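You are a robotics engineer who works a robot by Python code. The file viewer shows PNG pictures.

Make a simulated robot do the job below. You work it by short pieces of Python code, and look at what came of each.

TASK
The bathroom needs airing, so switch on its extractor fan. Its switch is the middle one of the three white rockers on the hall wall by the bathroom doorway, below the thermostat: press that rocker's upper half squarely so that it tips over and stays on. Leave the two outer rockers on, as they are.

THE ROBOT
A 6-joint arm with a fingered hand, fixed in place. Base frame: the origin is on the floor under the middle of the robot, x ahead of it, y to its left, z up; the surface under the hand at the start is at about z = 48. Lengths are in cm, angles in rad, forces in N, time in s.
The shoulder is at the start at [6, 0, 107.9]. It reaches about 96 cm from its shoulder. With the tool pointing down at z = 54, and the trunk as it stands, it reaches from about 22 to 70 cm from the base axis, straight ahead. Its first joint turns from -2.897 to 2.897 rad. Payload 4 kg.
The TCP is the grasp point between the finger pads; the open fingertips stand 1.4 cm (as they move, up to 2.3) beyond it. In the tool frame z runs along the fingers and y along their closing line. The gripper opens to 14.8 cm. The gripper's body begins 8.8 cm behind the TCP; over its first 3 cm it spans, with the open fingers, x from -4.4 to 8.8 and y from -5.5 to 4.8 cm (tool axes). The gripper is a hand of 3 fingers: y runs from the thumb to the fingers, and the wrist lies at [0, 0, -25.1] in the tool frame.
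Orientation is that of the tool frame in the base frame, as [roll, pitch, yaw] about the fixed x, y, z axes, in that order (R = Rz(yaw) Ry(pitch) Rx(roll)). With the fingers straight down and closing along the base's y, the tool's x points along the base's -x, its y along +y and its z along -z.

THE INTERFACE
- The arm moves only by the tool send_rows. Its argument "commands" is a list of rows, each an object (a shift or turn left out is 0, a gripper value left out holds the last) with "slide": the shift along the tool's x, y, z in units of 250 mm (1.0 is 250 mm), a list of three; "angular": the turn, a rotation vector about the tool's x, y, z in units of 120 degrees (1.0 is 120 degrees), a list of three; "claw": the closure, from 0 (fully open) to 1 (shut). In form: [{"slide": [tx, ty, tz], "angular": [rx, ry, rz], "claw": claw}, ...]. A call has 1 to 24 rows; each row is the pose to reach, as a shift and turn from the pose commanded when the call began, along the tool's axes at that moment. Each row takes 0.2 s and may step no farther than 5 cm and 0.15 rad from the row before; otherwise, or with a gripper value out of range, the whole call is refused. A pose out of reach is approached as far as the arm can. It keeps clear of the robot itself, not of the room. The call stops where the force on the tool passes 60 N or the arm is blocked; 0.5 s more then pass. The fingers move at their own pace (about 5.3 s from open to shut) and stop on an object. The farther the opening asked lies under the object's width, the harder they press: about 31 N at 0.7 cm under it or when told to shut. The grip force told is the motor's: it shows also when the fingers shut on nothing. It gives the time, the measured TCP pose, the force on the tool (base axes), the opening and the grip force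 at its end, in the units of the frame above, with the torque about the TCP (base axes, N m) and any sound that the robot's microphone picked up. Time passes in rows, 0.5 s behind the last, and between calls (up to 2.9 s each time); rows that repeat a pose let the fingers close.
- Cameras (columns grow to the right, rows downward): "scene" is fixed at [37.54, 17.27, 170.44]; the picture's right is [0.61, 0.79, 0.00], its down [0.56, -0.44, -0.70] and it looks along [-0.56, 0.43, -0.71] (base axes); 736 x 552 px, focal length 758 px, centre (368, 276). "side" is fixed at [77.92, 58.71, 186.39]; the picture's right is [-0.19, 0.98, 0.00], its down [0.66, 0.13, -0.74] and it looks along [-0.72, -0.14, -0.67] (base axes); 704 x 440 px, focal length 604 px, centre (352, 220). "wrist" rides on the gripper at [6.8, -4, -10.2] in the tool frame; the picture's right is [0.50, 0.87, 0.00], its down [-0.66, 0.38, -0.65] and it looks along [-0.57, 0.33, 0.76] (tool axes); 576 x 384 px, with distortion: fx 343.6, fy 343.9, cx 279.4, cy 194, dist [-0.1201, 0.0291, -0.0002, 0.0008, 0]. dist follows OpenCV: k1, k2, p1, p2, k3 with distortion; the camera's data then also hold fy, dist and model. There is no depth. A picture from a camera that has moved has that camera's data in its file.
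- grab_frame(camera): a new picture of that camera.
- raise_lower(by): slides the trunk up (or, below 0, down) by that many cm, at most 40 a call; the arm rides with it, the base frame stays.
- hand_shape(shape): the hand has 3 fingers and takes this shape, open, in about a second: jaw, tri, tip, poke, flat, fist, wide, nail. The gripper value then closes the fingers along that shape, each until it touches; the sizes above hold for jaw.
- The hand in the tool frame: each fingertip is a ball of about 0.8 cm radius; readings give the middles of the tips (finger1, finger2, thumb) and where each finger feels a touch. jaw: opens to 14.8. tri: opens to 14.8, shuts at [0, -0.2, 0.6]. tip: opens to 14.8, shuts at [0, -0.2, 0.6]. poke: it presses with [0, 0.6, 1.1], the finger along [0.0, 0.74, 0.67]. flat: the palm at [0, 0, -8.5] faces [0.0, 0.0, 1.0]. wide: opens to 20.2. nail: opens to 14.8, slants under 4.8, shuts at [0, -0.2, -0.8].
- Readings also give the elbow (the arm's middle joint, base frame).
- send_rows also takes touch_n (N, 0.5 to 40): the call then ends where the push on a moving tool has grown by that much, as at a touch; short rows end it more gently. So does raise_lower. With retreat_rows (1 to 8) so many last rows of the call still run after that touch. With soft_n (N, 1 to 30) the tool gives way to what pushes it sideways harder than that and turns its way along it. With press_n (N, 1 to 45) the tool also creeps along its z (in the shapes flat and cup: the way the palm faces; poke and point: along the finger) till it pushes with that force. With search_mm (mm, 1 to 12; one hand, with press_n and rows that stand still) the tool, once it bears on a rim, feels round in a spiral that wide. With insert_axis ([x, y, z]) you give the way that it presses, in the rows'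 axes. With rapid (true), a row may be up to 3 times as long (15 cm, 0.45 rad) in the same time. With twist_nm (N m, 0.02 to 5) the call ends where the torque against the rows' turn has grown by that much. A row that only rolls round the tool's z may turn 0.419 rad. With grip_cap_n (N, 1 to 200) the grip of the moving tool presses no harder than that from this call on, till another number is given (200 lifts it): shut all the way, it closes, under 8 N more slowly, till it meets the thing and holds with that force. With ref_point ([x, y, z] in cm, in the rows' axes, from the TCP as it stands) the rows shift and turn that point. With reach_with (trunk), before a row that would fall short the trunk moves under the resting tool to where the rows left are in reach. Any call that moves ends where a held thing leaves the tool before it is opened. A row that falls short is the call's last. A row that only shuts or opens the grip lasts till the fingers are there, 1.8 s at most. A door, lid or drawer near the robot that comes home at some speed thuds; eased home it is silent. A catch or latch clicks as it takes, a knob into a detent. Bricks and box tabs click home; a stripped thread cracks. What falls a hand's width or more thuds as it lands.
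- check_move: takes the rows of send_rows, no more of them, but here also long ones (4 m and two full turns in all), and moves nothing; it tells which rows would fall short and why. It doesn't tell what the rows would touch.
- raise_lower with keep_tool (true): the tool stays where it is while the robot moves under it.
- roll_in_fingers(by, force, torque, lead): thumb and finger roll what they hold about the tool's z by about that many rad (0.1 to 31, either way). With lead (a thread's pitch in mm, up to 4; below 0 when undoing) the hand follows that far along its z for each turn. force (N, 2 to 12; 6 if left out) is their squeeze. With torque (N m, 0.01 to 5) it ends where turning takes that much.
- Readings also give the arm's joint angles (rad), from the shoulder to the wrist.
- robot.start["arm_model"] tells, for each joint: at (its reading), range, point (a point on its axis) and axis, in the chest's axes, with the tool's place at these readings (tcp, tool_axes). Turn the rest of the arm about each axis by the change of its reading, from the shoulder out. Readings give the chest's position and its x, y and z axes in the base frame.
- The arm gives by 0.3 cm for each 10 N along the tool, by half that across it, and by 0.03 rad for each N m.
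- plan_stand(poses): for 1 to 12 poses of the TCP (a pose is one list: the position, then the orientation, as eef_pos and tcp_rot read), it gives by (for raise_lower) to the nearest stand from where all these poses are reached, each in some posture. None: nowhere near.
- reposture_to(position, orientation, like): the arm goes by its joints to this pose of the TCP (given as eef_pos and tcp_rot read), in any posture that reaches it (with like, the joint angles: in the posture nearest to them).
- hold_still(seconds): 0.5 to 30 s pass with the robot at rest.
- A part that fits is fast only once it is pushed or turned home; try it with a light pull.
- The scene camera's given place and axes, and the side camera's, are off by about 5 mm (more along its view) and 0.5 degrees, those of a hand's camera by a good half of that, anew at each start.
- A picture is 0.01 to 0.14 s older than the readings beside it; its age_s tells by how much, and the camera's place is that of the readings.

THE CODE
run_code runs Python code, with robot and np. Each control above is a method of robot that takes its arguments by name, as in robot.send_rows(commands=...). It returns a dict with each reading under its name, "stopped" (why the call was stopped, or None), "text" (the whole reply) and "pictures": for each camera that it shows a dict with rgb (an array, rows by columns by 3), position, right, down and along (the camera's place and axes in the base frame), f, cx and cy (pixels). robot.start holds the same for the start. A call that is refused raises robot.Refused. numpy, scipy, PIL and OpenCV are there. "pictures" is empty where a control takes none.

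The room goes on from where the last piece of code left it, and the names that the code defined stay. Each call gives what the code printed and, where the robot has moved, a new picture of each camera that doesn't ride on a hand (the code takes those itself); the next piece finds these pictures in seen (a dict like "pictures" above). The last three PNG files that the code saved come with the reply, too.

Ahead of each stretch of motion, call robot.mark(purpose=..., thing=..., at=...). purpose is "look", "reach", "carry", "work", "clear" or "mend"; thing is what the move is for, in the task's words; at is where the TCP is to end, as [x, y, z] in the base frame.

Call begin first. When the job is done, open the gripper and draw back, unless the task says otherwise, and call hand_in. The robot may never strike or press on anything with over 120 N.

Request:
begin()

```text
The code runs in /workdir/runs/start0.
clock: 0.0
eef_pos: [-11.55, 55.51, 119.05]
tcp_rot: [-3.14, -0.002, 3.14]
contact_force: [0.3, 0.5, 0.8]
ft_torque: [0.01, 0.01, -0.05]
opening: 14.81
finger_force: 0.1
shape: jaw
fingertips: [[7.18, 4.06, 0.63], [-7.07, 4.07, 0.58], [-0.01, -8.23, 0.6]]
joint angles: [-1.876, 0.688, 0.0, 0.73, -0.738, 2.136, -0.433]
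elbow: [-2.32, 26.47, 135.56]
trunk travel left (down, up): [-51.0, 8.0]
chest position: [-0.03, 0.21, 107.96]
chest axes: [[1.0, 0.0, 0.0009], [0.0, 1.0, -0.0016], [-0.0009, 0.0016, 1.0]]
at 0 s; pictures: scene, side
```

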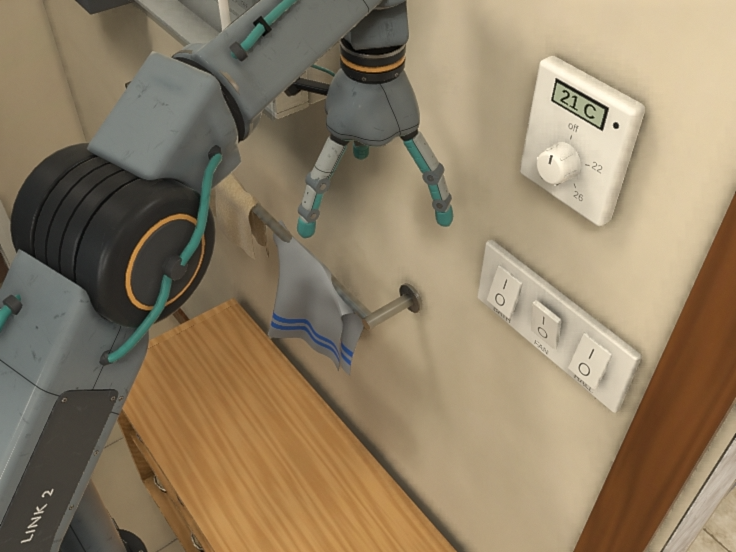

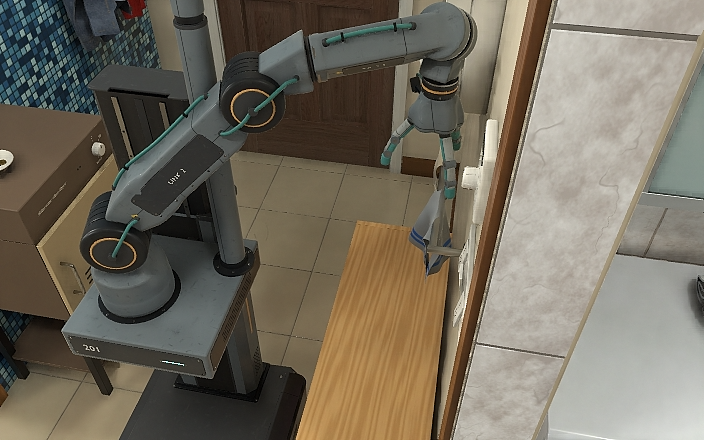

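```python
from PIL import Image
import cv2
print(robot.start.keys())
print(robot.start['text'])
print(robot.start['arm_model'])
P={}
for c in ['scene','side','wrist']:
    r=robot.grab_frame(camera=c)
    p=r['pictures'][c]; P[c]=p
    print(c,{k:v for k,v in p.items() if k!='rgb'})
Image.fromarray(P['wrist']['rgb']).resize((1152,768),Image.LANCZOS).save('w.png')
Image.fromarray(P['scene']['rgb']).crop((460,220,660,430)).resize((1000,1050),Image.BICUBIC).save('a.png')
Image.fromarray(P['side']['rgb']).crop((420,100,540,350)).resize((600,1250),Image.BICUBIC).save('b.png')
```

```text
dict_keys(['stopped', 'text', 'clock', 'eef_pos', 'tcp_rot', 'contact_force', 'ft_torque', 'opening', 'finger_force', 'shape', 'fingertips', 'joint angles', 'elbow', 'trunk travel left (down, up)', 'chest position', 'chest axes', 'pictures', 'arm_model'])
clock: 0.0
eef_pos: [-11.55, 55.51, 119.05]
tcp_rot: [-3.14, -0.002, 3.14]
contact_force: [0.3, 0.5, 0.8]
ft_torque: [0.01, 0.01, -0.05]
opening: 14.81
finger_force: 0.1
shape: jaw
fingertips: [[7.18, 4.06, 0.63], [-7.07, 4.07, 0.58], [-0.01, -8.23, 0.6]]
joint angles: [-1.876, 0.688, 0.0, 0.73, -0.738, 2.136, -0.433]
elbow: [-2.32, 26.47, 135.56]
trunk travel left (down, up): [-51.0, 8.0]
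chest position: [-0.03, 0.21, 107.96]
chest axes: [[1.0, 0.0, 0.0009], [0.0, 1.0, -0.0016], [-0.0009, 0.0016, 1.0]]
{'at': [-1.87588, 0.68766, 0.0, 0.7292, -0.73758, 2.13698, -0.43214], 'range': [[-2.86234, 2.86234], [-1.46608, 2.05949], [0.0, 0.0], [0.03491, 2.56563], [-2.86234, 2.86234], [-2.86234, 2.86234], [-3.00197, 3.00197]], 'point': [[6.09, -0.14, -16.55], [6.1, -0.17, 0.05], [3.87, 6.94, 9.15], [-2.22, 26.3, 28.01], [-5.0, 35.14, 33.28], [-11.3, 55.13, 36.57], [-11.31, 55.14, 29.57]], 'axis': [[-0.0009, 0.0016, -1.0], [-0.9538, -0.3004, 0.0004], [0.0, 0.0, 0.0], [-0.9538, -0.3004, 0.0004], [-0.2967, 0.9423, 0.1552], [-0.787, 0.3649, -0.4974], [-0.0023, 0.0026, -1.0]], 'slides': [False, False, False, False, False, False, False], 'tcp': [-11.35, 55.19, 11.5], 'tool_axes': [[-1.0, 0.0012, 0.0023], [0.0012, 1.0, 0.0026], [-0.0023, 0.0026, -1.0]]}
scene {'position': array([ 37.54,  17.27, 170.44]), 'right': array([0.6118, 0.791 , 0.    ]), 'down': array([ 0.5627, -0.4351, -0.7029]), 'along': array([-0.556 ,  0.43  , -0.7113]), 'f': 758.3, 'cx': 368.0, 'cy': 276.0, 'age_s': 0.025}
side {'position': array([ 77.92,  58.71, 186.39]), 'right': array([-0.1906,  0.9817,  0.    ]), 'down': array([ 0.6624,  0.1286, -0.7381]), 'along': array([-0.7245, -0.1407, -0.6747]), 'f': 604.4, 'cx': 352.0, 'cy': 220.0, 'age_s': 0.025}
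wrist {'position': array([-18.35,  51.71, 129.31]), 'right': array([-0.4989,  0.8666, -0.001 ]), 'down': array([0.6556, 0.3781, 0.6536]), 'along': array([ 0.5669,  0.3255, -0.7568]), 'f': 343.6, 'cx': 279.4, 'cy': 194.0, 'fy': 343.9, 'dist': array([-0.1201,  0.0291, -0.0002,  0.0008,  0.    ]), 'model': 'radial', 'age_s': 0.036}
at 0 s; pictures: w.png, a.png, b.png
```

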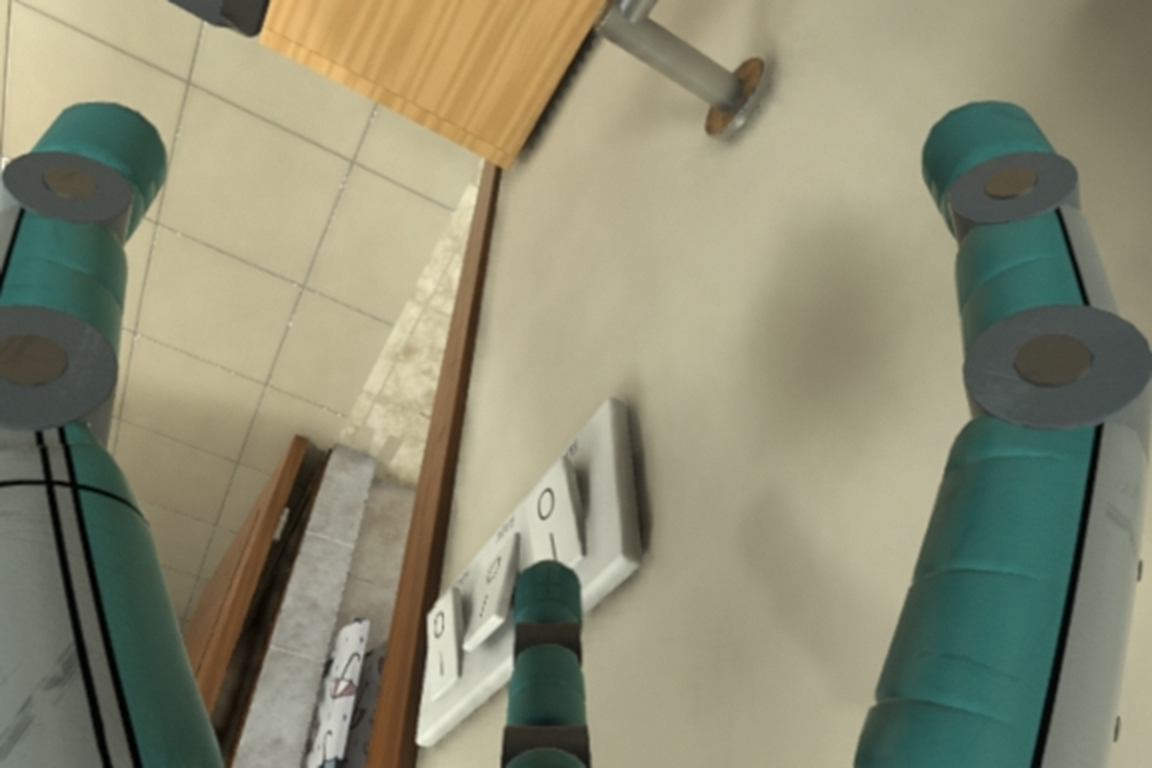

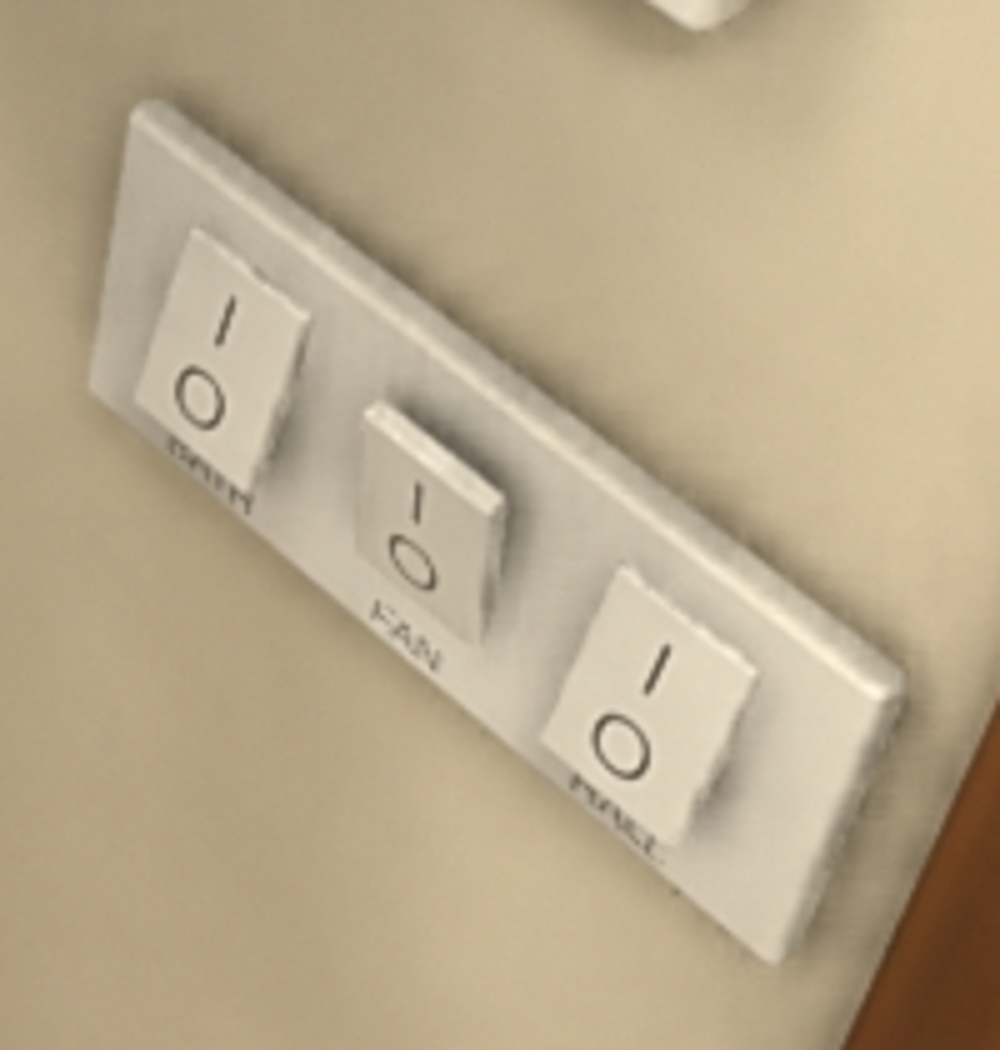

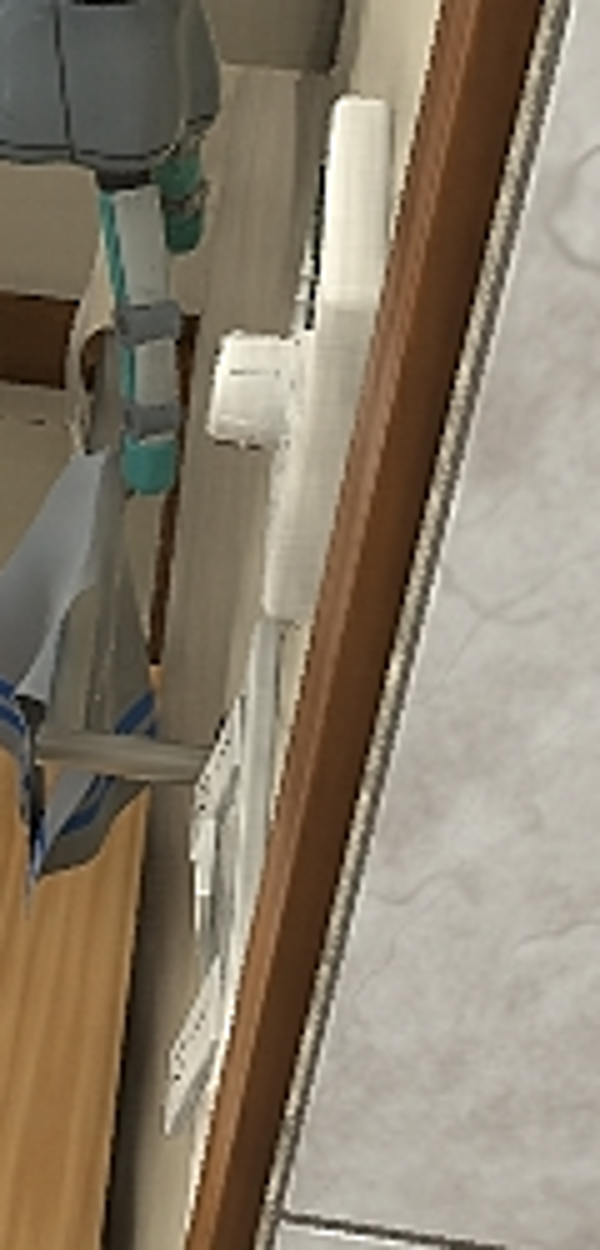

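```python
def ray(p,u,v):
    if 'dist' in p:
        K=np.array([[p['f'],0,p['cx']],[0,p['fy'],p['cy']],[0,0,1.]])
        x,y=cv2.undistortPoints(np.array([[[u,v]]],float),K,np.array(p['dist']))[0,0]
    else:
        x,y=(u-p['cx'])/p['f'],(v-p['cy'])/p['f']
    d=p['right']*x+p['down']*y+p['along']
    return np.array(p['position'],float),d/np.linalg.norm(d)
def proj(p,X):
    d=np.array(X,float)-p['position']
    c=np.array([d@p['right'],d@p['down'],d@p['along']])
    if 'dist' in p:
        K=np.array([[p['f'],0,p['cx']],[0,p['fy'],p['cy']],[0,0,1.]])
        return cv2.projectPoints(c[None],np.zeros(3),np.zeros(3),K,np.array(p['dist']))[0].ravel()
    return np.array([p['cx']+p['f']*c[0]/c[2],p['cy']+p['f']*c[1]/c[2]])
def tri(rays):
    A=np.zeros((3,3));b=np.zeros(3)
    for o,d in rays:
        M=np.eye(3)-np.outer(d,d);A+=M;b+=M@o
    X=np.linalg.solve(A,b)
    return X,[round(float(np.linalg.norm(np.cross(X-o,d))),2) for o,d in rays]
sc=lambda u,v:(460+u/5,220+v/5)
pts={'O_l':(sc(200,398),(546/2,503/2)),'O_m':(sc(413,565),(493/2,570/2)),'O_r':(sc(621,747),(439/2,624/2)),
'I_m':(sc(418,502),(484/2,606/2)),'I_r':(sc(657,669),(441/2,665/2)),
'pl_bl':(sc(90,388),(611/2,398/2)),'pl_tl':(sc(135,108),(625/2,562/2)),'pl_tr':(sc(888,700),(419/2,742/2)),'towelmount':((410,297),(736/2,97/2))}
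for k,(a,b) in pts.items():
    X,e=tri([ray(P['scene'],*a),ray(P['wrist'],*b)])
    print(k,X.round(2),e,((proj(P['side'],X)-[420,100])*5).round())
Image.fromarray(P['wrist']['rgb']).crop((195,185,335,384)).resize((840,1194),Image.BICUBIC).save('w.png')
# fingertips as check
from scipy.spatial.transform import Rotation as Rot
R0=Rot.from_euler('xyz',robot.start['tcp_rot']).as_matrix();p0=np.array(robot.start['eef_pos'])
for t in robot.start['fingertips']:
    X=p0+R0@np.array(t);print(X.round(1),[proj(P[c],X).round(1) for c in P])
```

```text
O_l [  2.02  62.8  110.13] [0.04, 0.04] [188. 787.]
O_m [  8.01  63.15 109.91] [0.02, 0.02] [186. 919.]
O_r [ 13.91  62.8  110.06] [0.02, 0.02] [ 164. 1049.]
I_m [  7.96  62.83 112.06] [0.03, 0.03] [184. 873.]
I_r [ 13.93  63.19 112.3 ] [0.02, 0.02] [ 184. 1007.]
pl_bl [ -1.91  63.82 106.5 ] [0.0, 0.0] [211. 784.]
pl_tl [ -1.92  63.87 115.2 ] [0.04, 0.04] [243. 609.]
pl_tr [ 18.08  63.98 114.82] [0.01, 0.01] [ 211. 1061.]
towelmount [-13.67  63.97  96.56] [0.02, 0.02] [202. 751.]
[-18.7  59.6 118.4] [array([359.6, 157.5]), array([452.6, 148.2]), array([493.4,  60.3])]
[ -4.5  59.6 118.4] [array([442.9, 222.9]), array([446.9, 195.2]), array([277.6, 284.9])]
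[-11.6  47.3 118.5] [array([306.1, 235.2]), array([383.4, 162.9]), array([61.1, 63.4])]
at 0 s; pictures: w.png
```

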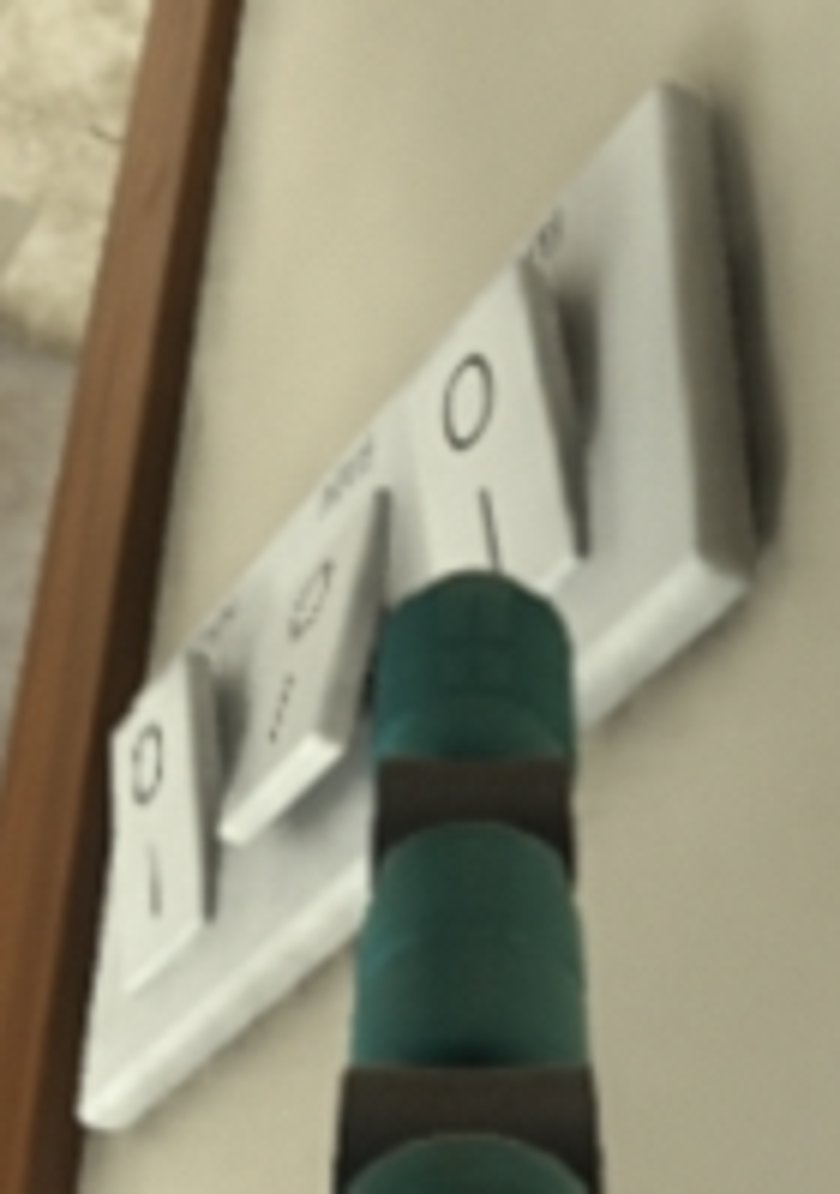

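```python
wc=lambda u,v:(195+u/6,185+v/6)
for k,(a,b) in {'top_l':(sc(366,415),wc(312,735)),'top_r':(sc(490,514),wc(221,832)),'bot_l':(sc(356,550),wc(378,490)),
   'O_m':(sc(413,565),wc(311,601)),'I_m':(sc(418,502),wc(281,710)),'r_tl':(sc(622,568),wc(203,920)),'r_br':(sc(675,848),wc(113,738)),'r_bl':(sc(542,737),wc(188,652))}.items():
    X,e=tri([ray(P['scene'],*a),ray(P['wrist'],*b)]);print(k,X.round(2),e)
sd=lambda u,v:(420+u/5,100+v/5)
X,e=tri([ray(P['scene'],553,165),ray(P['side'],*sd(215,390))]);print('knob face',X.round(2),e)
X,e=tri([ray(P['scene'],601,225),ray(P['side'],*sd(270,615))]);print('th br',X.round(2),e)
X,e=tri([ray(P['scene'],640,108),ray(P['side'],*sd(325,305))]);print('th tr',X.round(2),e)
X,e=tri([ray(P['scene'],543,60),ray(P['side'],*sd(335,100))]);print('th tl',X.round(2),e)
Image.fromarray(P['scene']['rgb']).crop((500,40,670,240)).resize((850,1000),Image.BICUBIC).save('a.png')
```

```text
top_l [  6.36  62.67 113.4 ] [0.04, 0.04]
top_r [  9.72  62.72 113.38] [0.02, 0.02]
bot_l [  6.34  63.48 108.63] [0.0, 0.0]
O_m [  8.    63.17 109.91] [0.0, 0.0]
I_m [  7.97  62.82 112.09] [0.02, 0.02]
r_tl [ 12.34  63.59 113.53] [0.02, 0.02]
r_br [ 15.73  62.7  108.7 ] [0.04, 0.04]
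r_bl [ 12.23  62.72 108.72] [0.03, 0.03]
knob face [  6.12  61.49 131.06] [0.2, 0.2]
th br [ 10.63  63.87 126.35] [0.04, 0.04]
th tr [ 11.16  63.8  138.29] [0.25, 0.25]
th tl [  1.28  63.73 138.15] [0.05, 0.05]
at 0 s; pictures: a.png
```

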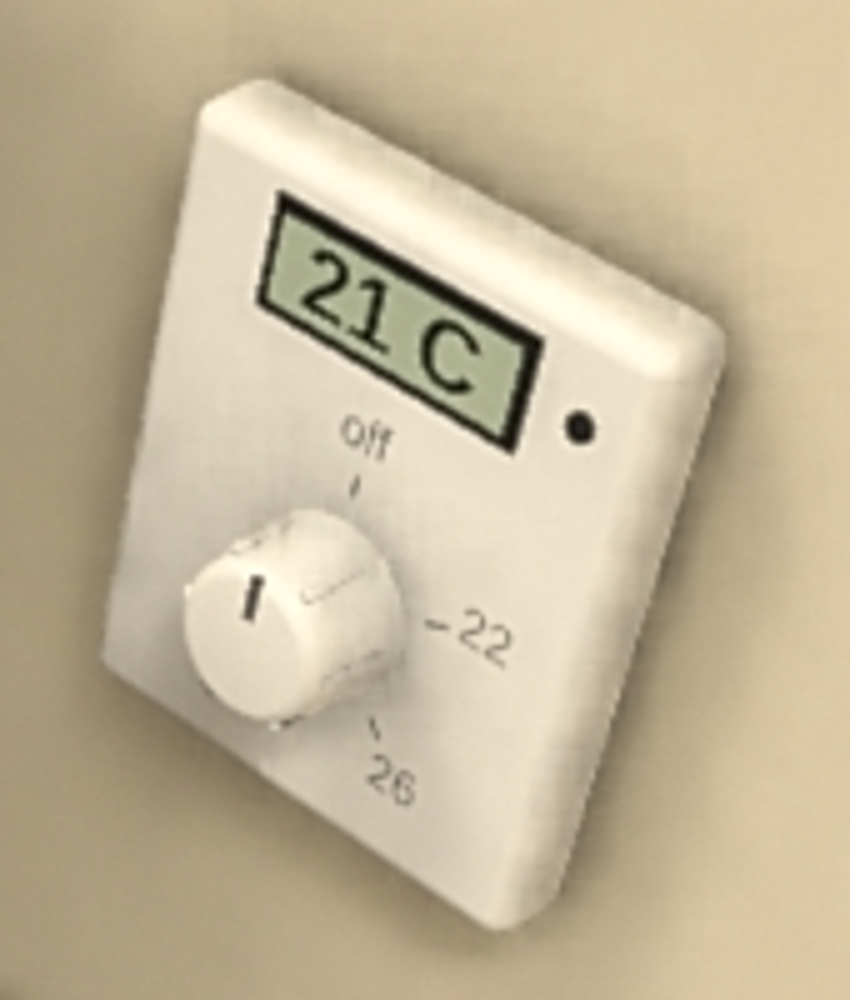

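```python
robot.mark(purpose='reach',thing='middle rocker (fan switch)',at=[8.0,58.0,112.8])
r=robot.hand_shape(shape='poke');print(r['text'])
def pose(r): return np.array(r['eef_pos'],float),Rot.from_euler('xyz',r['tcp_rot']).as_matrix()
def row(pc,Rc,p,R):
    return {'slide':(Rc.T@(p-pc)/25).tolist(),'angular':(Rot.from_matrix(Rc.T@R).as_rotvec()/np.radians(120)).tolist()}
pc,Rc=pose(r)
a=np.arctan2(0.67,0.74)
Rt=Rot.from_euler('x',a).as_matrix()@np.diag([-1.,1,-1])
print(Rt@np.array([0,.74,.67]))
tipo=np.array([0,.6,1.1])
pre=np.array([8.02,59.3,112.45])-Rt@tipo
end=np.array([8.02,63.8,112.45])-Rt@tipo
print(pre,end)
print(robot.check_move(commands=[row(pc,Rc,pre,Rt),row(pc,Rc,end,Rt)])['text'])
w=robot.grab_frame(camera='wrist')['pictures']['wrist']
Image.fromarray(w['rgb']).resize((1152,768),Image.LANCZOS).save('w.png')
```

```text
clock: 1.6
eef_pos: [-11.51, 55.52, 119.05]
tcp_rot: [-3.138, -0.002, 3.14]
contact_force: [-1.1, -0.1, -1.0]
ft_torque: [0.0, 0.02, -0.02]
opening: 0.0
finger_force: 0.0
shape: poke
fingertips: [[1.47, 0.84, -3.02], [-1.45, 0.84, -2.9], [-0.04, 0.57, 0.49]]
joint angles: [-1.876, 0.689, 0.0, 0.726, -0.74, 2.14, -0.435]
elbow: [-2.05, 26.55, 135.51]
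trunk travel left (down, up): [-51.0, 8.0]
chest position: [-0.03, 0.21, 107.96]
chest axes: [[1.0, 0.0, 0.0009], [0.0, 1.0, -0.0016], [-0.0009, 0.0016, 1.0]]
[0.00000000e+00 9.98248466e-01 1.70011308e-17]
[  8.02        58.11692781 112.8627229 ] [  8.02        62.61692781 112.8627229 ]
would fall short: row 1, 2 (row 1: the arm would meet the robot's body; short by 19.4 cm and 0.698 rad; another posture of the arm reaches the last pose; with reach_with the robot looks for a place from which the rows are in reach)
fingertips at the last pose, as now bent (base frame): [[6.6, 61.2, 115.9], [9.6, 61.2, 115.8], [8.1, 63.3, 113.1]]
at 2 s; pictures: scene, side, w.png
```

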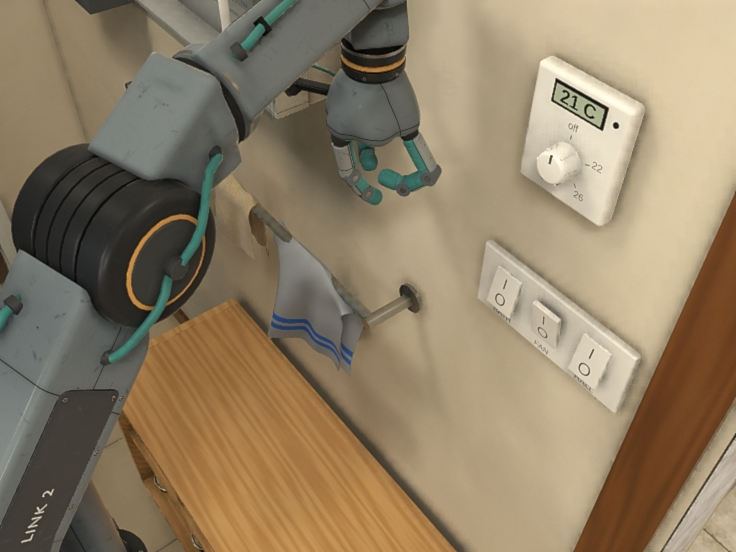

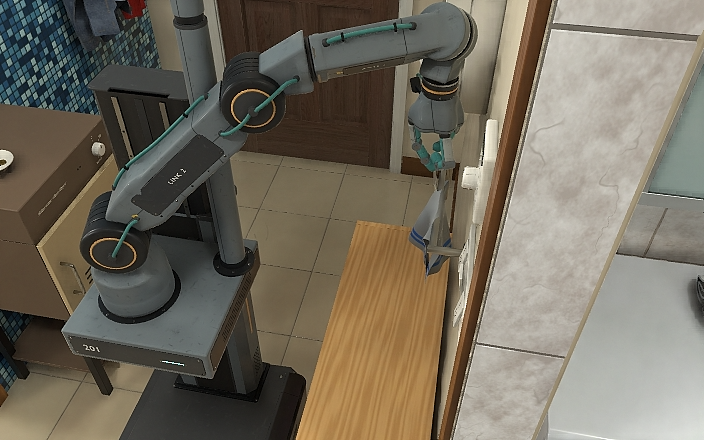

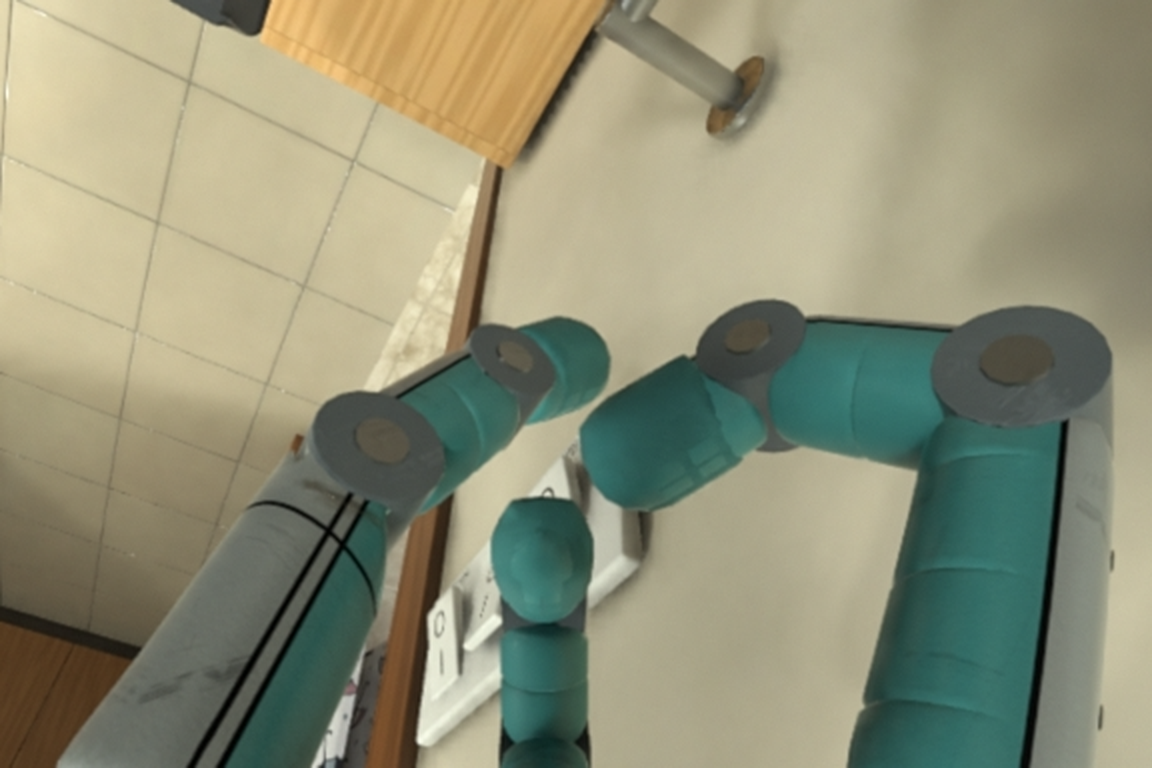

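```python
from scipy.optimize import least_squares
M=robot.start['arm_model'];q0=np.array(M['at'])
cp=np.array(r['chest position']);CA=np.array(r['chest axes']).T
def fk(q,allp=False):
    R=np.eye(3);t=np.zeros(3);ps=[]
    for i in range(7):
        ax=np.array(M['axis'][i],float);pt=np.array(M['point'][i],float)
        ps.append(cp+CA@(R@pt+t))
        if np.linalg.norm(ax)<.5: continue
        Ri=Rot.from_rotvec(ax/np.linalg.norm(ax)*(q[i]-q0[i])).as_matrix()
        t=R@(pt-Ri@pt)+t;R=R@Ri
    p=cp+CA@(R@np.array(M['tcp'])+t);RR=CA@R@np.array(M['tool_axes']).T
    return (p,RR,ps) if allp else (p,RR)
def ik(p,R,q):
    def f(x):
        pp,RR=fk(x);return np.r_[(pp-p)/20,Rot.from_matrix(R.T@RR).as_rotvec(),x[2],(x-q)*1e-3]
    s=least_squares(f,q);return s.x,np.linalg.norm(s.fun[:6])
def interp(p1,R1,p2,R2,s): return p1+(p2-p1)*s,R1@Rot.from_rotvec(Rot.from_matrix(R1.T@R2).as_rotvec()*s).as_matrix()
q=np.array(r['joint angles'])
for s in np.linspace(0,1,11):
    q,e=ik(*interp(pc,Rc,pre,Rt,s),q);print(round(s,1),q.round(2),round(e,4),fk(q,1)[2][3].round(1),fk(q,1)[2][5].round(1))
print(robot.check_move(commands=[row(pc,Rc,*interp(pc,Rc,pre,Rt,s)) for s in np.linspace(.1,1,10)])['text'])
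print('shift only',robot.check_move(commands=[row(pc,Rc,pre,Rc)])['text'])
print('shift, turn',robot.check_move(commands=[row(pc,Rc,pre,Rc),row(pc,Rc,pre,Rt),row(pc,Rc,end,Rt)])['text'])
```

```text
0.0 [-1.88  0.7  -0.    0.72 -0.74  2.14 -0.43] 0.0 [ -2.4  26.7 135.7] [-11.5  55.6 144.1]
0.1 [-1.85  0.6   0.    0.93 -0.62  1.88 -0.32] 0.0 [ -0.9  24.2 138.3] [ -9.5  54.  143.4]
0.2 [-1.83  0.52 -0.    1.09 -0.54  1.67 -0.24] 0.0 [  0.3  22.1 140.1] [ -7.6  52.4 142.6]
0.3 [-1.8   0.46  0.    1.23 -0.48  1.48 -0.19] 0.0 [  1.4  20.3 141.5] [ -5.6  50.9 141.7]
0.4 [-1.77  0.4   0.    1.35 -0.42  1.3  -0.15] 0.0 [  2.4  18.6 142.6] [ -3.7  49.3 140.6]
0.5 [-1.73  0.36 -0.    1.46 -0.38  1.13 -0.11] 0.0 [  3.3  17.1 143.4] [ -1.7  47.8 139.4]
0.6 [-1.7   0.32  0.    1.56 -0.33  0.96 -0.09] 0.0 [  4.1  15.8 144.1] [  0.2  46.4 138. ]
0.7 [-1.66  0.29  0.    1.66 -0.27  0.79 -0.08] 0.0 [  4.8  14.7 144.5] [  2.2  45.  136.6]
0.8 [-1.62  0.26  0.    1.75 -0.21  0.63 -0.08] 0.0 [  5.5  13.9 144.9] [  4.1  43.7 135. ]
0.9 [-1.57  0.25  0.    1.83 -0.12  0.47 -0.12] 0.0 [  6.1  13.3 145.1] [  6.1  42.5 133.3]
1.0 [-1.52  0.24  0.    1.9   0.04  0.31 -0.23] 0.0 [  6.7  13.1 145.2] [  8.   41.3 131.4]
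would fall short: row 1, 2, 3, 4, 5, 6, 7, 8, 9, 10 (row 1: the arm would meet the robot's body; short by 0.8 cm and 0.035 rad; another posture of the arm reaches the last pose; with reach_with the robot looks for a place from which the rows are in reach)
fingertips at the last pose, as now bent (base frame): [[6.6, 56.7, 115.9], [9.6, 56.7, 115.7], [8.1, 58.8, 113.0]]
shift only every row is in reach
fingertips at the last pose, as now bent (base frame): [[6.6, 59.0, 116.1], [9.6, 58.9, 116.0], [8.1, 58.6, 112.6]]
shift, turn every row is in reach
fingertips at the last pose, as now bent (base frame): [[6.6, 61.2, 115.9], [9.6, 61.2, 115.8], [8.1, 63.3, 113.1]]
at 2 s; pictures: scene, side
```

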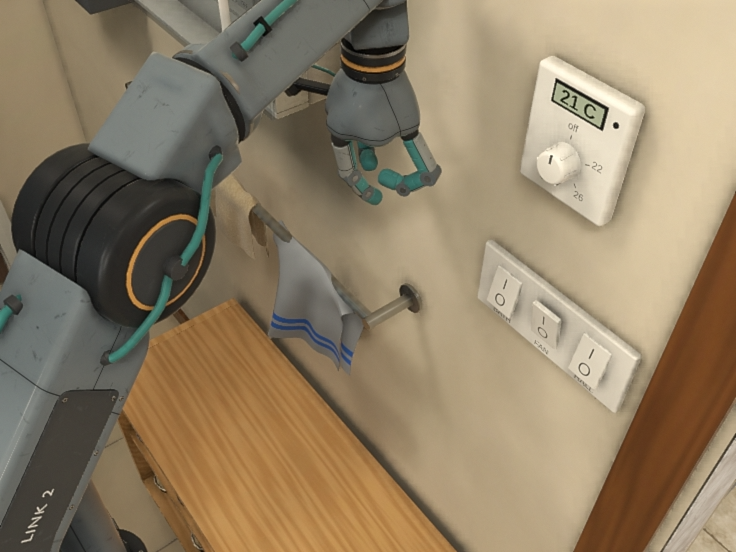

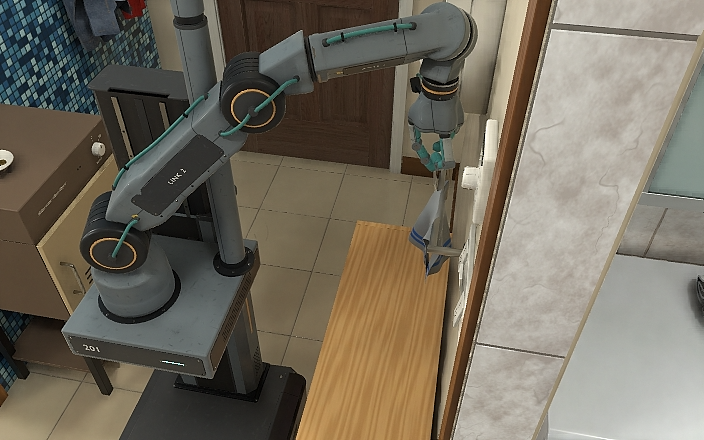

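```python
ss=lambda t:(lambda u:u*u*(3-2*u))(np.clip(t,0,1))
tipc=np.array(r['fingertips'][2])
pre=np.array([8.02,59.5,112.45])-Rt@tipc   # ball centre 3.3 cm before the face
print(pre)
hand=np.array([[x,y,z] for x in(-6.7,0,6.7) for y in (4.8,) for z in(-4,-7,-10,-13.6)]+[[0,5,-20],[0,6,-25]])
def path(d,N=12):
    out=[]
    for t in np.arange(1,N+1)/N:
        s=ss(t/0.92);u=ss((t-d)/(1-d));v=ss((t-.45)/.55)
        p=pc+(pre-pc)*np.array([s,v,s])
        out.append((p,interp(pc,Rc,pre,Rt,u)[1]))
    return out
def boxd(X,lo,hi): return np.linalg.norm(np.maximum(0,np.maximum(np.array(lo)-X,X-np.array(hi))),axis=1).min()
for d in (0.1,0.17,0.25,0.33):
    pa=path(d)
    print(d,robot.check_move(commands=[row(pc,Rc,*x) for x in pa]+[row(pc,Rc,pre+[0,4,0],Rt)])['text'])
    print(' knob',[round(boxd(p+hand@R.T,[3.5,59.8,127.5],[8.5,65,133.5]),1) for p,R in pa])
    print(' step',max(np.linalg.norm(pa[i+1][0]-pa[i][0]) for i in range(11)),max(Rot.from_matrix(pa[i][1].T@pa[i+1][1]).magnitude() for i in range(11)))
```

```text
[  7.98        58.74858387 112.43066614]
0.1 every row is in reach
fingertips at the last pose, as now bent (base frame): [[6.5, 61.3, 115.5], [9.5, 61.3, 115.3], [8.0, 63.4, 112.6]]
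 knob [np.float64(7.8), np.float64(6.6), np.float64(4.7), np.float64(2.6), np.float64(1.7), np.float64(2.9), np.float64(3.9), np.float64(4.7), np.float64(5.4), np.float64(5.9), np.float64(6.1), np.float64(6.1)]
 step 2.7899836456065863 0.10236419339687809
0.17 every row is in reach
fingertips at the last pose, as now bent (base frame): [[6.5, 61.3, 115.5], [9.5, 61.3, 115.3], [8.0, 63.4, 112.6]]
 knob [np.float64(7.8), np.float64(6.6), np.float64(4.7), np.float64(2.5), np.float64(1.3), np.float64(2.5), np.float64(3.5), np.float64(4.4), np.float64(5.2), np.float64(5.8), np.float64(6.0), np.float64(6.1)]
 step 2.7899836456065863 0.10994506969674009
0.25 every row is in reach
fingertips at the last pose, as now bent (base frame): [[6.5, 61.3, 115.5], [9.5, 61.3, 115.3], [8.0, 63.4, 112.6]]
 knob [np.float64(7.8), np.float64(6.6), np.float64(4.7), np.float64(2.5), np.float64(0.7), np.float64(2.0), np.float64(3.1), np.float64(4.0), np.float64(4.9), np.float64(5.6), np.float64(6.0), np.float64(6.1)]
 step 2.7899836456065863 0.12272433755141304
0.33 every row is in reach
fingertips at the last pose, as now bent (base frame): [[6.5, 61.3, 115.5], [9.5, 61.3, 115.3], [8.0, 63.4, 112.6]]
 knob [np.float64(7.8), np.float64(6.6), np.float64(4.7), np.float64(2.5), np.float64(0.0), np.float64(1.0), np.float64(2.3), np.float64(3.6), np.float64(4.6), np.float64(5.4), np.float64(5.9), np.float64(6.1)]
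 step 2.7899836456065863 0.1352676301350723
at 2 s; pictures: scene, side
```

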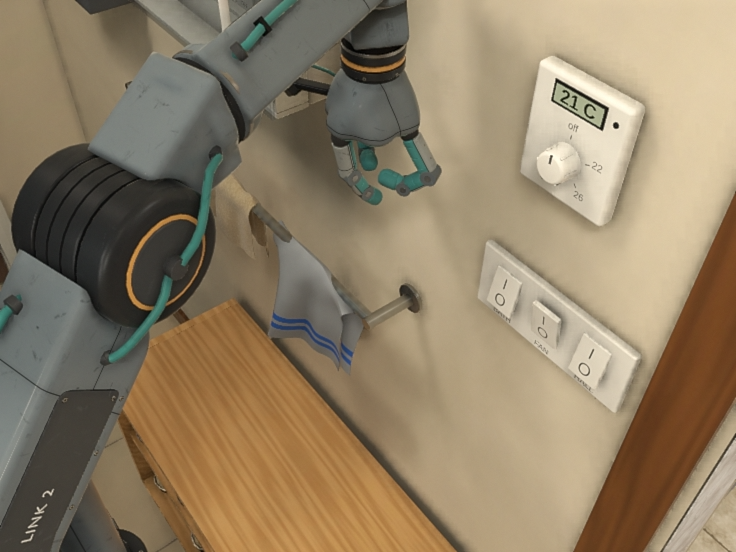

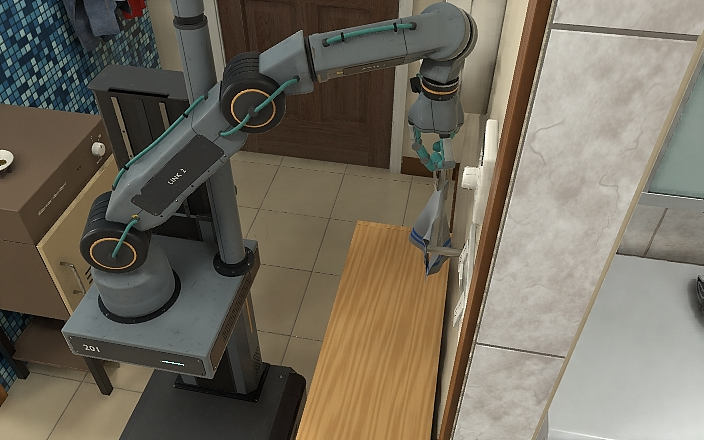

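```python
def path(d,w,zl,N=13):
    out=[]
    for t in np.arange(1,N+1)/N:
        p=pc+(pre-pc)*np.array([ss(t/.95),ss((t-.5)/.5),ss(t/zl)])
        out.append((p,interp(pc,Rc,pre,Rt,ss((t-d)/w))[1]))
    return out
for prm in ((0.08,.7,.7),(0.1,.7,.7),(0.13,.65,.7),(0.1,.7,.85),(0.15,.65,.6)):
    pa=path(*prm)
    print(prm,robot.check_move(commands=[row(pc,Rc,*x) for x in pa]+[row(pc,Rc,pre+[0,4,0],Rt)])['text'].split('\n')[0])
    print(' knob',min(round(boxd(p+hand@R.T,[3.5,59.8,127.5],[8.5,65,133.5]),1) for p,R in pa),' step',max(Rot.from_matrix(pa[i][1].T@pa[i+1][1]).magnitude() for i in range(12)))
    q=np.array(r['joint angles']);el=[]
    for x in pa[:7]:
        q,_=ik(*x,q);el.append(fk(q,1)[2][3][:2].round(1).tolist())
    print(el)
```

```text
(0.08, 0.7, 0.7) would fall short: row 3, 4, 5, 6, 7, 8, 9, 10, 11, 12, 13, 14 (row 3: the arm would meet the robot's body; short by 1.5 cm and 0.052 rad; another posture of the arm reaches the last pose; with reach_with the robot looks for a place from which the rows are in reach)
 knob 3.2  step 0.12133899567691786
[[-2.1, 26.6], [-1.4, 25.5], [-0.3, 23.3], [0.9, 20.6], [2.2, 17.8], [3.3, 15.3], [4.2, 13.4]]
(0.1, 0.7, 0.7) would fall short: row 3, 4, 5, 6, 7, 8, 9, 10, 11, 12, 13, 14 (row 3: the arm would meet the robot's body; short by 1.0 cm and 0.035 rad; another posture of the arm reaches the last pose; with reach_with the robot looks for a place from which the rows are in reach)
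 knob 2.9  step 0.12066551373976563
[[-2.1, 26.6], [-1.5, 25.8], [-0.4, 23.8], [0.9, 21.2], [2.1, 18.4], [3.2, 15.9], [4.2, 13.8]]
(0.13, 0.65, 0.7) would fall short: row 4, 5, 6, 7, 8, 9, 10, 11, 12, 13, 14 (row 4: the arm would meet the robot's body; short by 2.4 cm and 0.087 rad; another posture of the arm reaches the last pose; with reach_with the robot looks for a place from which the rows are in reach)
 knob 2.8  step 0.1293733710929726
[[-2.1, 26.6], [-1.5, 26.1], [-0.5, 24.3], [0.8, 21.7], [2.1, 18.8], [3.2, 16.0], [4.2, 13.8]]
(0.1, 0.7, 0.85) would fall short: row 3, 4, 5, 6, 7, 8, 9, 10, 11, 12, 13, 14 (row 3: the arm would meet the robot's body; short by 0.8 cm and 0.035 rad; another posture of the arm reaches the last pose; with reach_with the robot looks for a place from which the rows are in reach)
 knob 2.6  step 0.12066551373976563
[[-2.1, 26.6], [-1.5, 25.9], [-0.4, 23.9], [0.9, 21.2], [2.1, 18.4], [3.3, 15.7], [4.2, 13.5]]
(0.15, 0.65, 0.6) would fall short: row 4 (row 4: the arm would meet the robot's body; short by 1.7 cm and 0.052 rad; another posture of the arm reaches the last pose; with reach_with the robot looks for a place from which the rows are in reach)
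 knob 2.8  step 0.1298630689541983
[[-2.1, 26.6], [-1.5, 26.1], [-0.5, 24.7], [0.7, 22.3], [2.0, 19.6], [3.1, 16.8], [4.1, 14.5]]
at 2 s; pictures: scene, side
```

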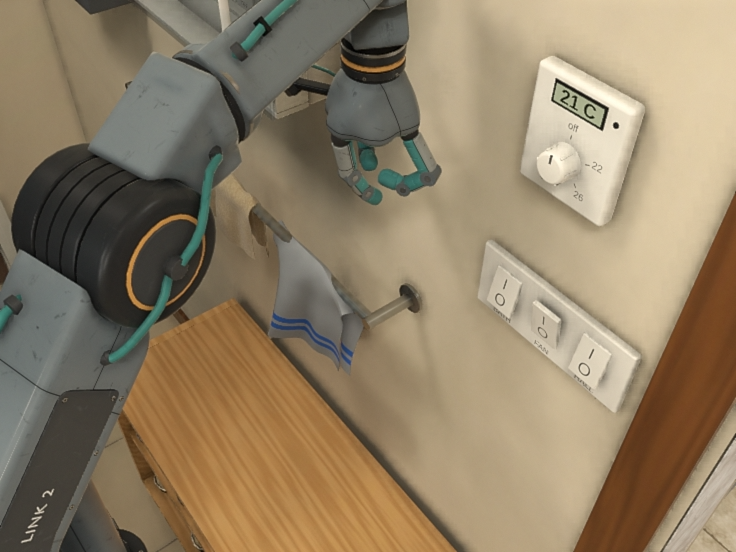

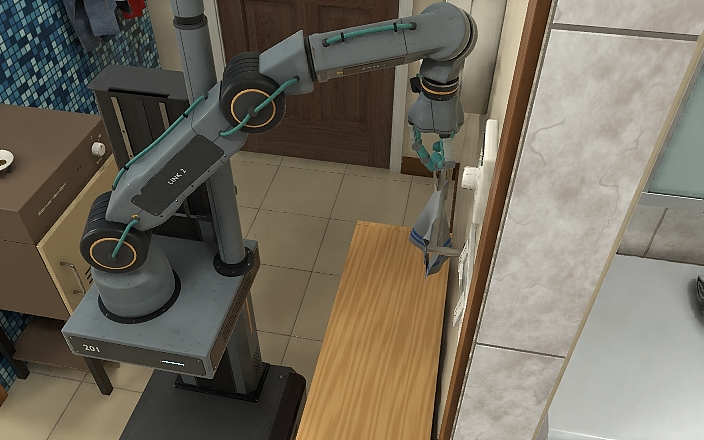

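```python
hand=np.array([[5.2*np.cos(a),5.2*np.sin(a),z] for a in np.linspace(0,2*np.pi,24) for z in(-7,-9,-11,-13.6,-17,-21,-25)]+[[x,4.8,z] for x in(-6.7,6.7) for z in(-2,-4,-6)])
def path(d,w,N=13):
    out=[]
    for t in np.arange(1,N+1)/N:
        p=pc+(pre-pc)*np.array([ss(t/.92),ss((t-.5)/.5),ss(t/.92)])
        out.append((p,interp(pc,Rc,pre,Rt,ss((t-d)/w))[1]))
    return out
pa=path(.18,.72)
rows=[row(pc,Rc,*x) for x in pa]
ck=robot.check_move(commands=rows+[row(pc,Rc,pre+[0,4,0],Rt)])['text'];print(ck)
cl=[round(float(boxd(p+hand@R.T,[4,60.4,128.5],[8.5,65,133.5])),1) for p,R in pa];print(cl)
if ck.startswith('every row') and min(cl)>=2.2:
    robot.mark(purpose='reach',thing='middle rocker (fan switch)',at=pre.round(1).tolist())
    r=robot.send_rows(commands=rows);print(r['text'])
    w=robot.grab_frame(camera='wrist')['pictures']['wrist'];W1=w
    Image.fromarray(w['rgb']).resize((1152,768),Image.LANCZOS).save('w.png')
    s=robot.grab_frame(camera='scene')['pictures']['scene'];S1=s
    Image.fromarray(s['rgb']).crop((440,200,660,430)).resize((1100,1150),Image.BICUBIC).save('a.png')
```

```text
every row is in reach
fingertips at the last pose, as now bent (base frame): [[6.5, 61.3, 115.5], [9.5, 61.3, 115.3], [8.0, 63.4, 112.6]]
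[9.1, 8.3, 7.3, 6.2, 5.2, 4.5, 4.7, 5.4, 6.3, 7.0, 7.2, 7.0, 6.8]
clock: 5.5
eef_pos: [8.01, 58.61, 112.64]
tcp_rot: [2.401, 0.0, -3.136]
contact_force: [0.5, -0.4, 0.1]
ft_torque: [-0.01, -0.01, -0.03]
opening: 0.0
finger_force: 0.0
shape: poke
fingertips: [[1.53, 1.0, -3.17], [-1.72, 0.93, -3.22], [0.01, 0.03, 0.61]]
joint angles: [-1.518, 0.251, 0.0, 1.892, 0.072, 0.3, -0.26]
elbow: [6.87, 13.5, 145.01]
joints allow a turn about the tool's z of: [3.316, -2.793]
trunk travel left (down, up): [-51.0, 8.0]
chest position: [0.02, 0.17, 107.96]
chest axes: [[1.0, 0.0, 0.0005], [0.0, 1.0, -0.0012], [-0.0005, 0.0012, 1.0]]
at 6 s; pictures: scene, side, w.png, a.png
```

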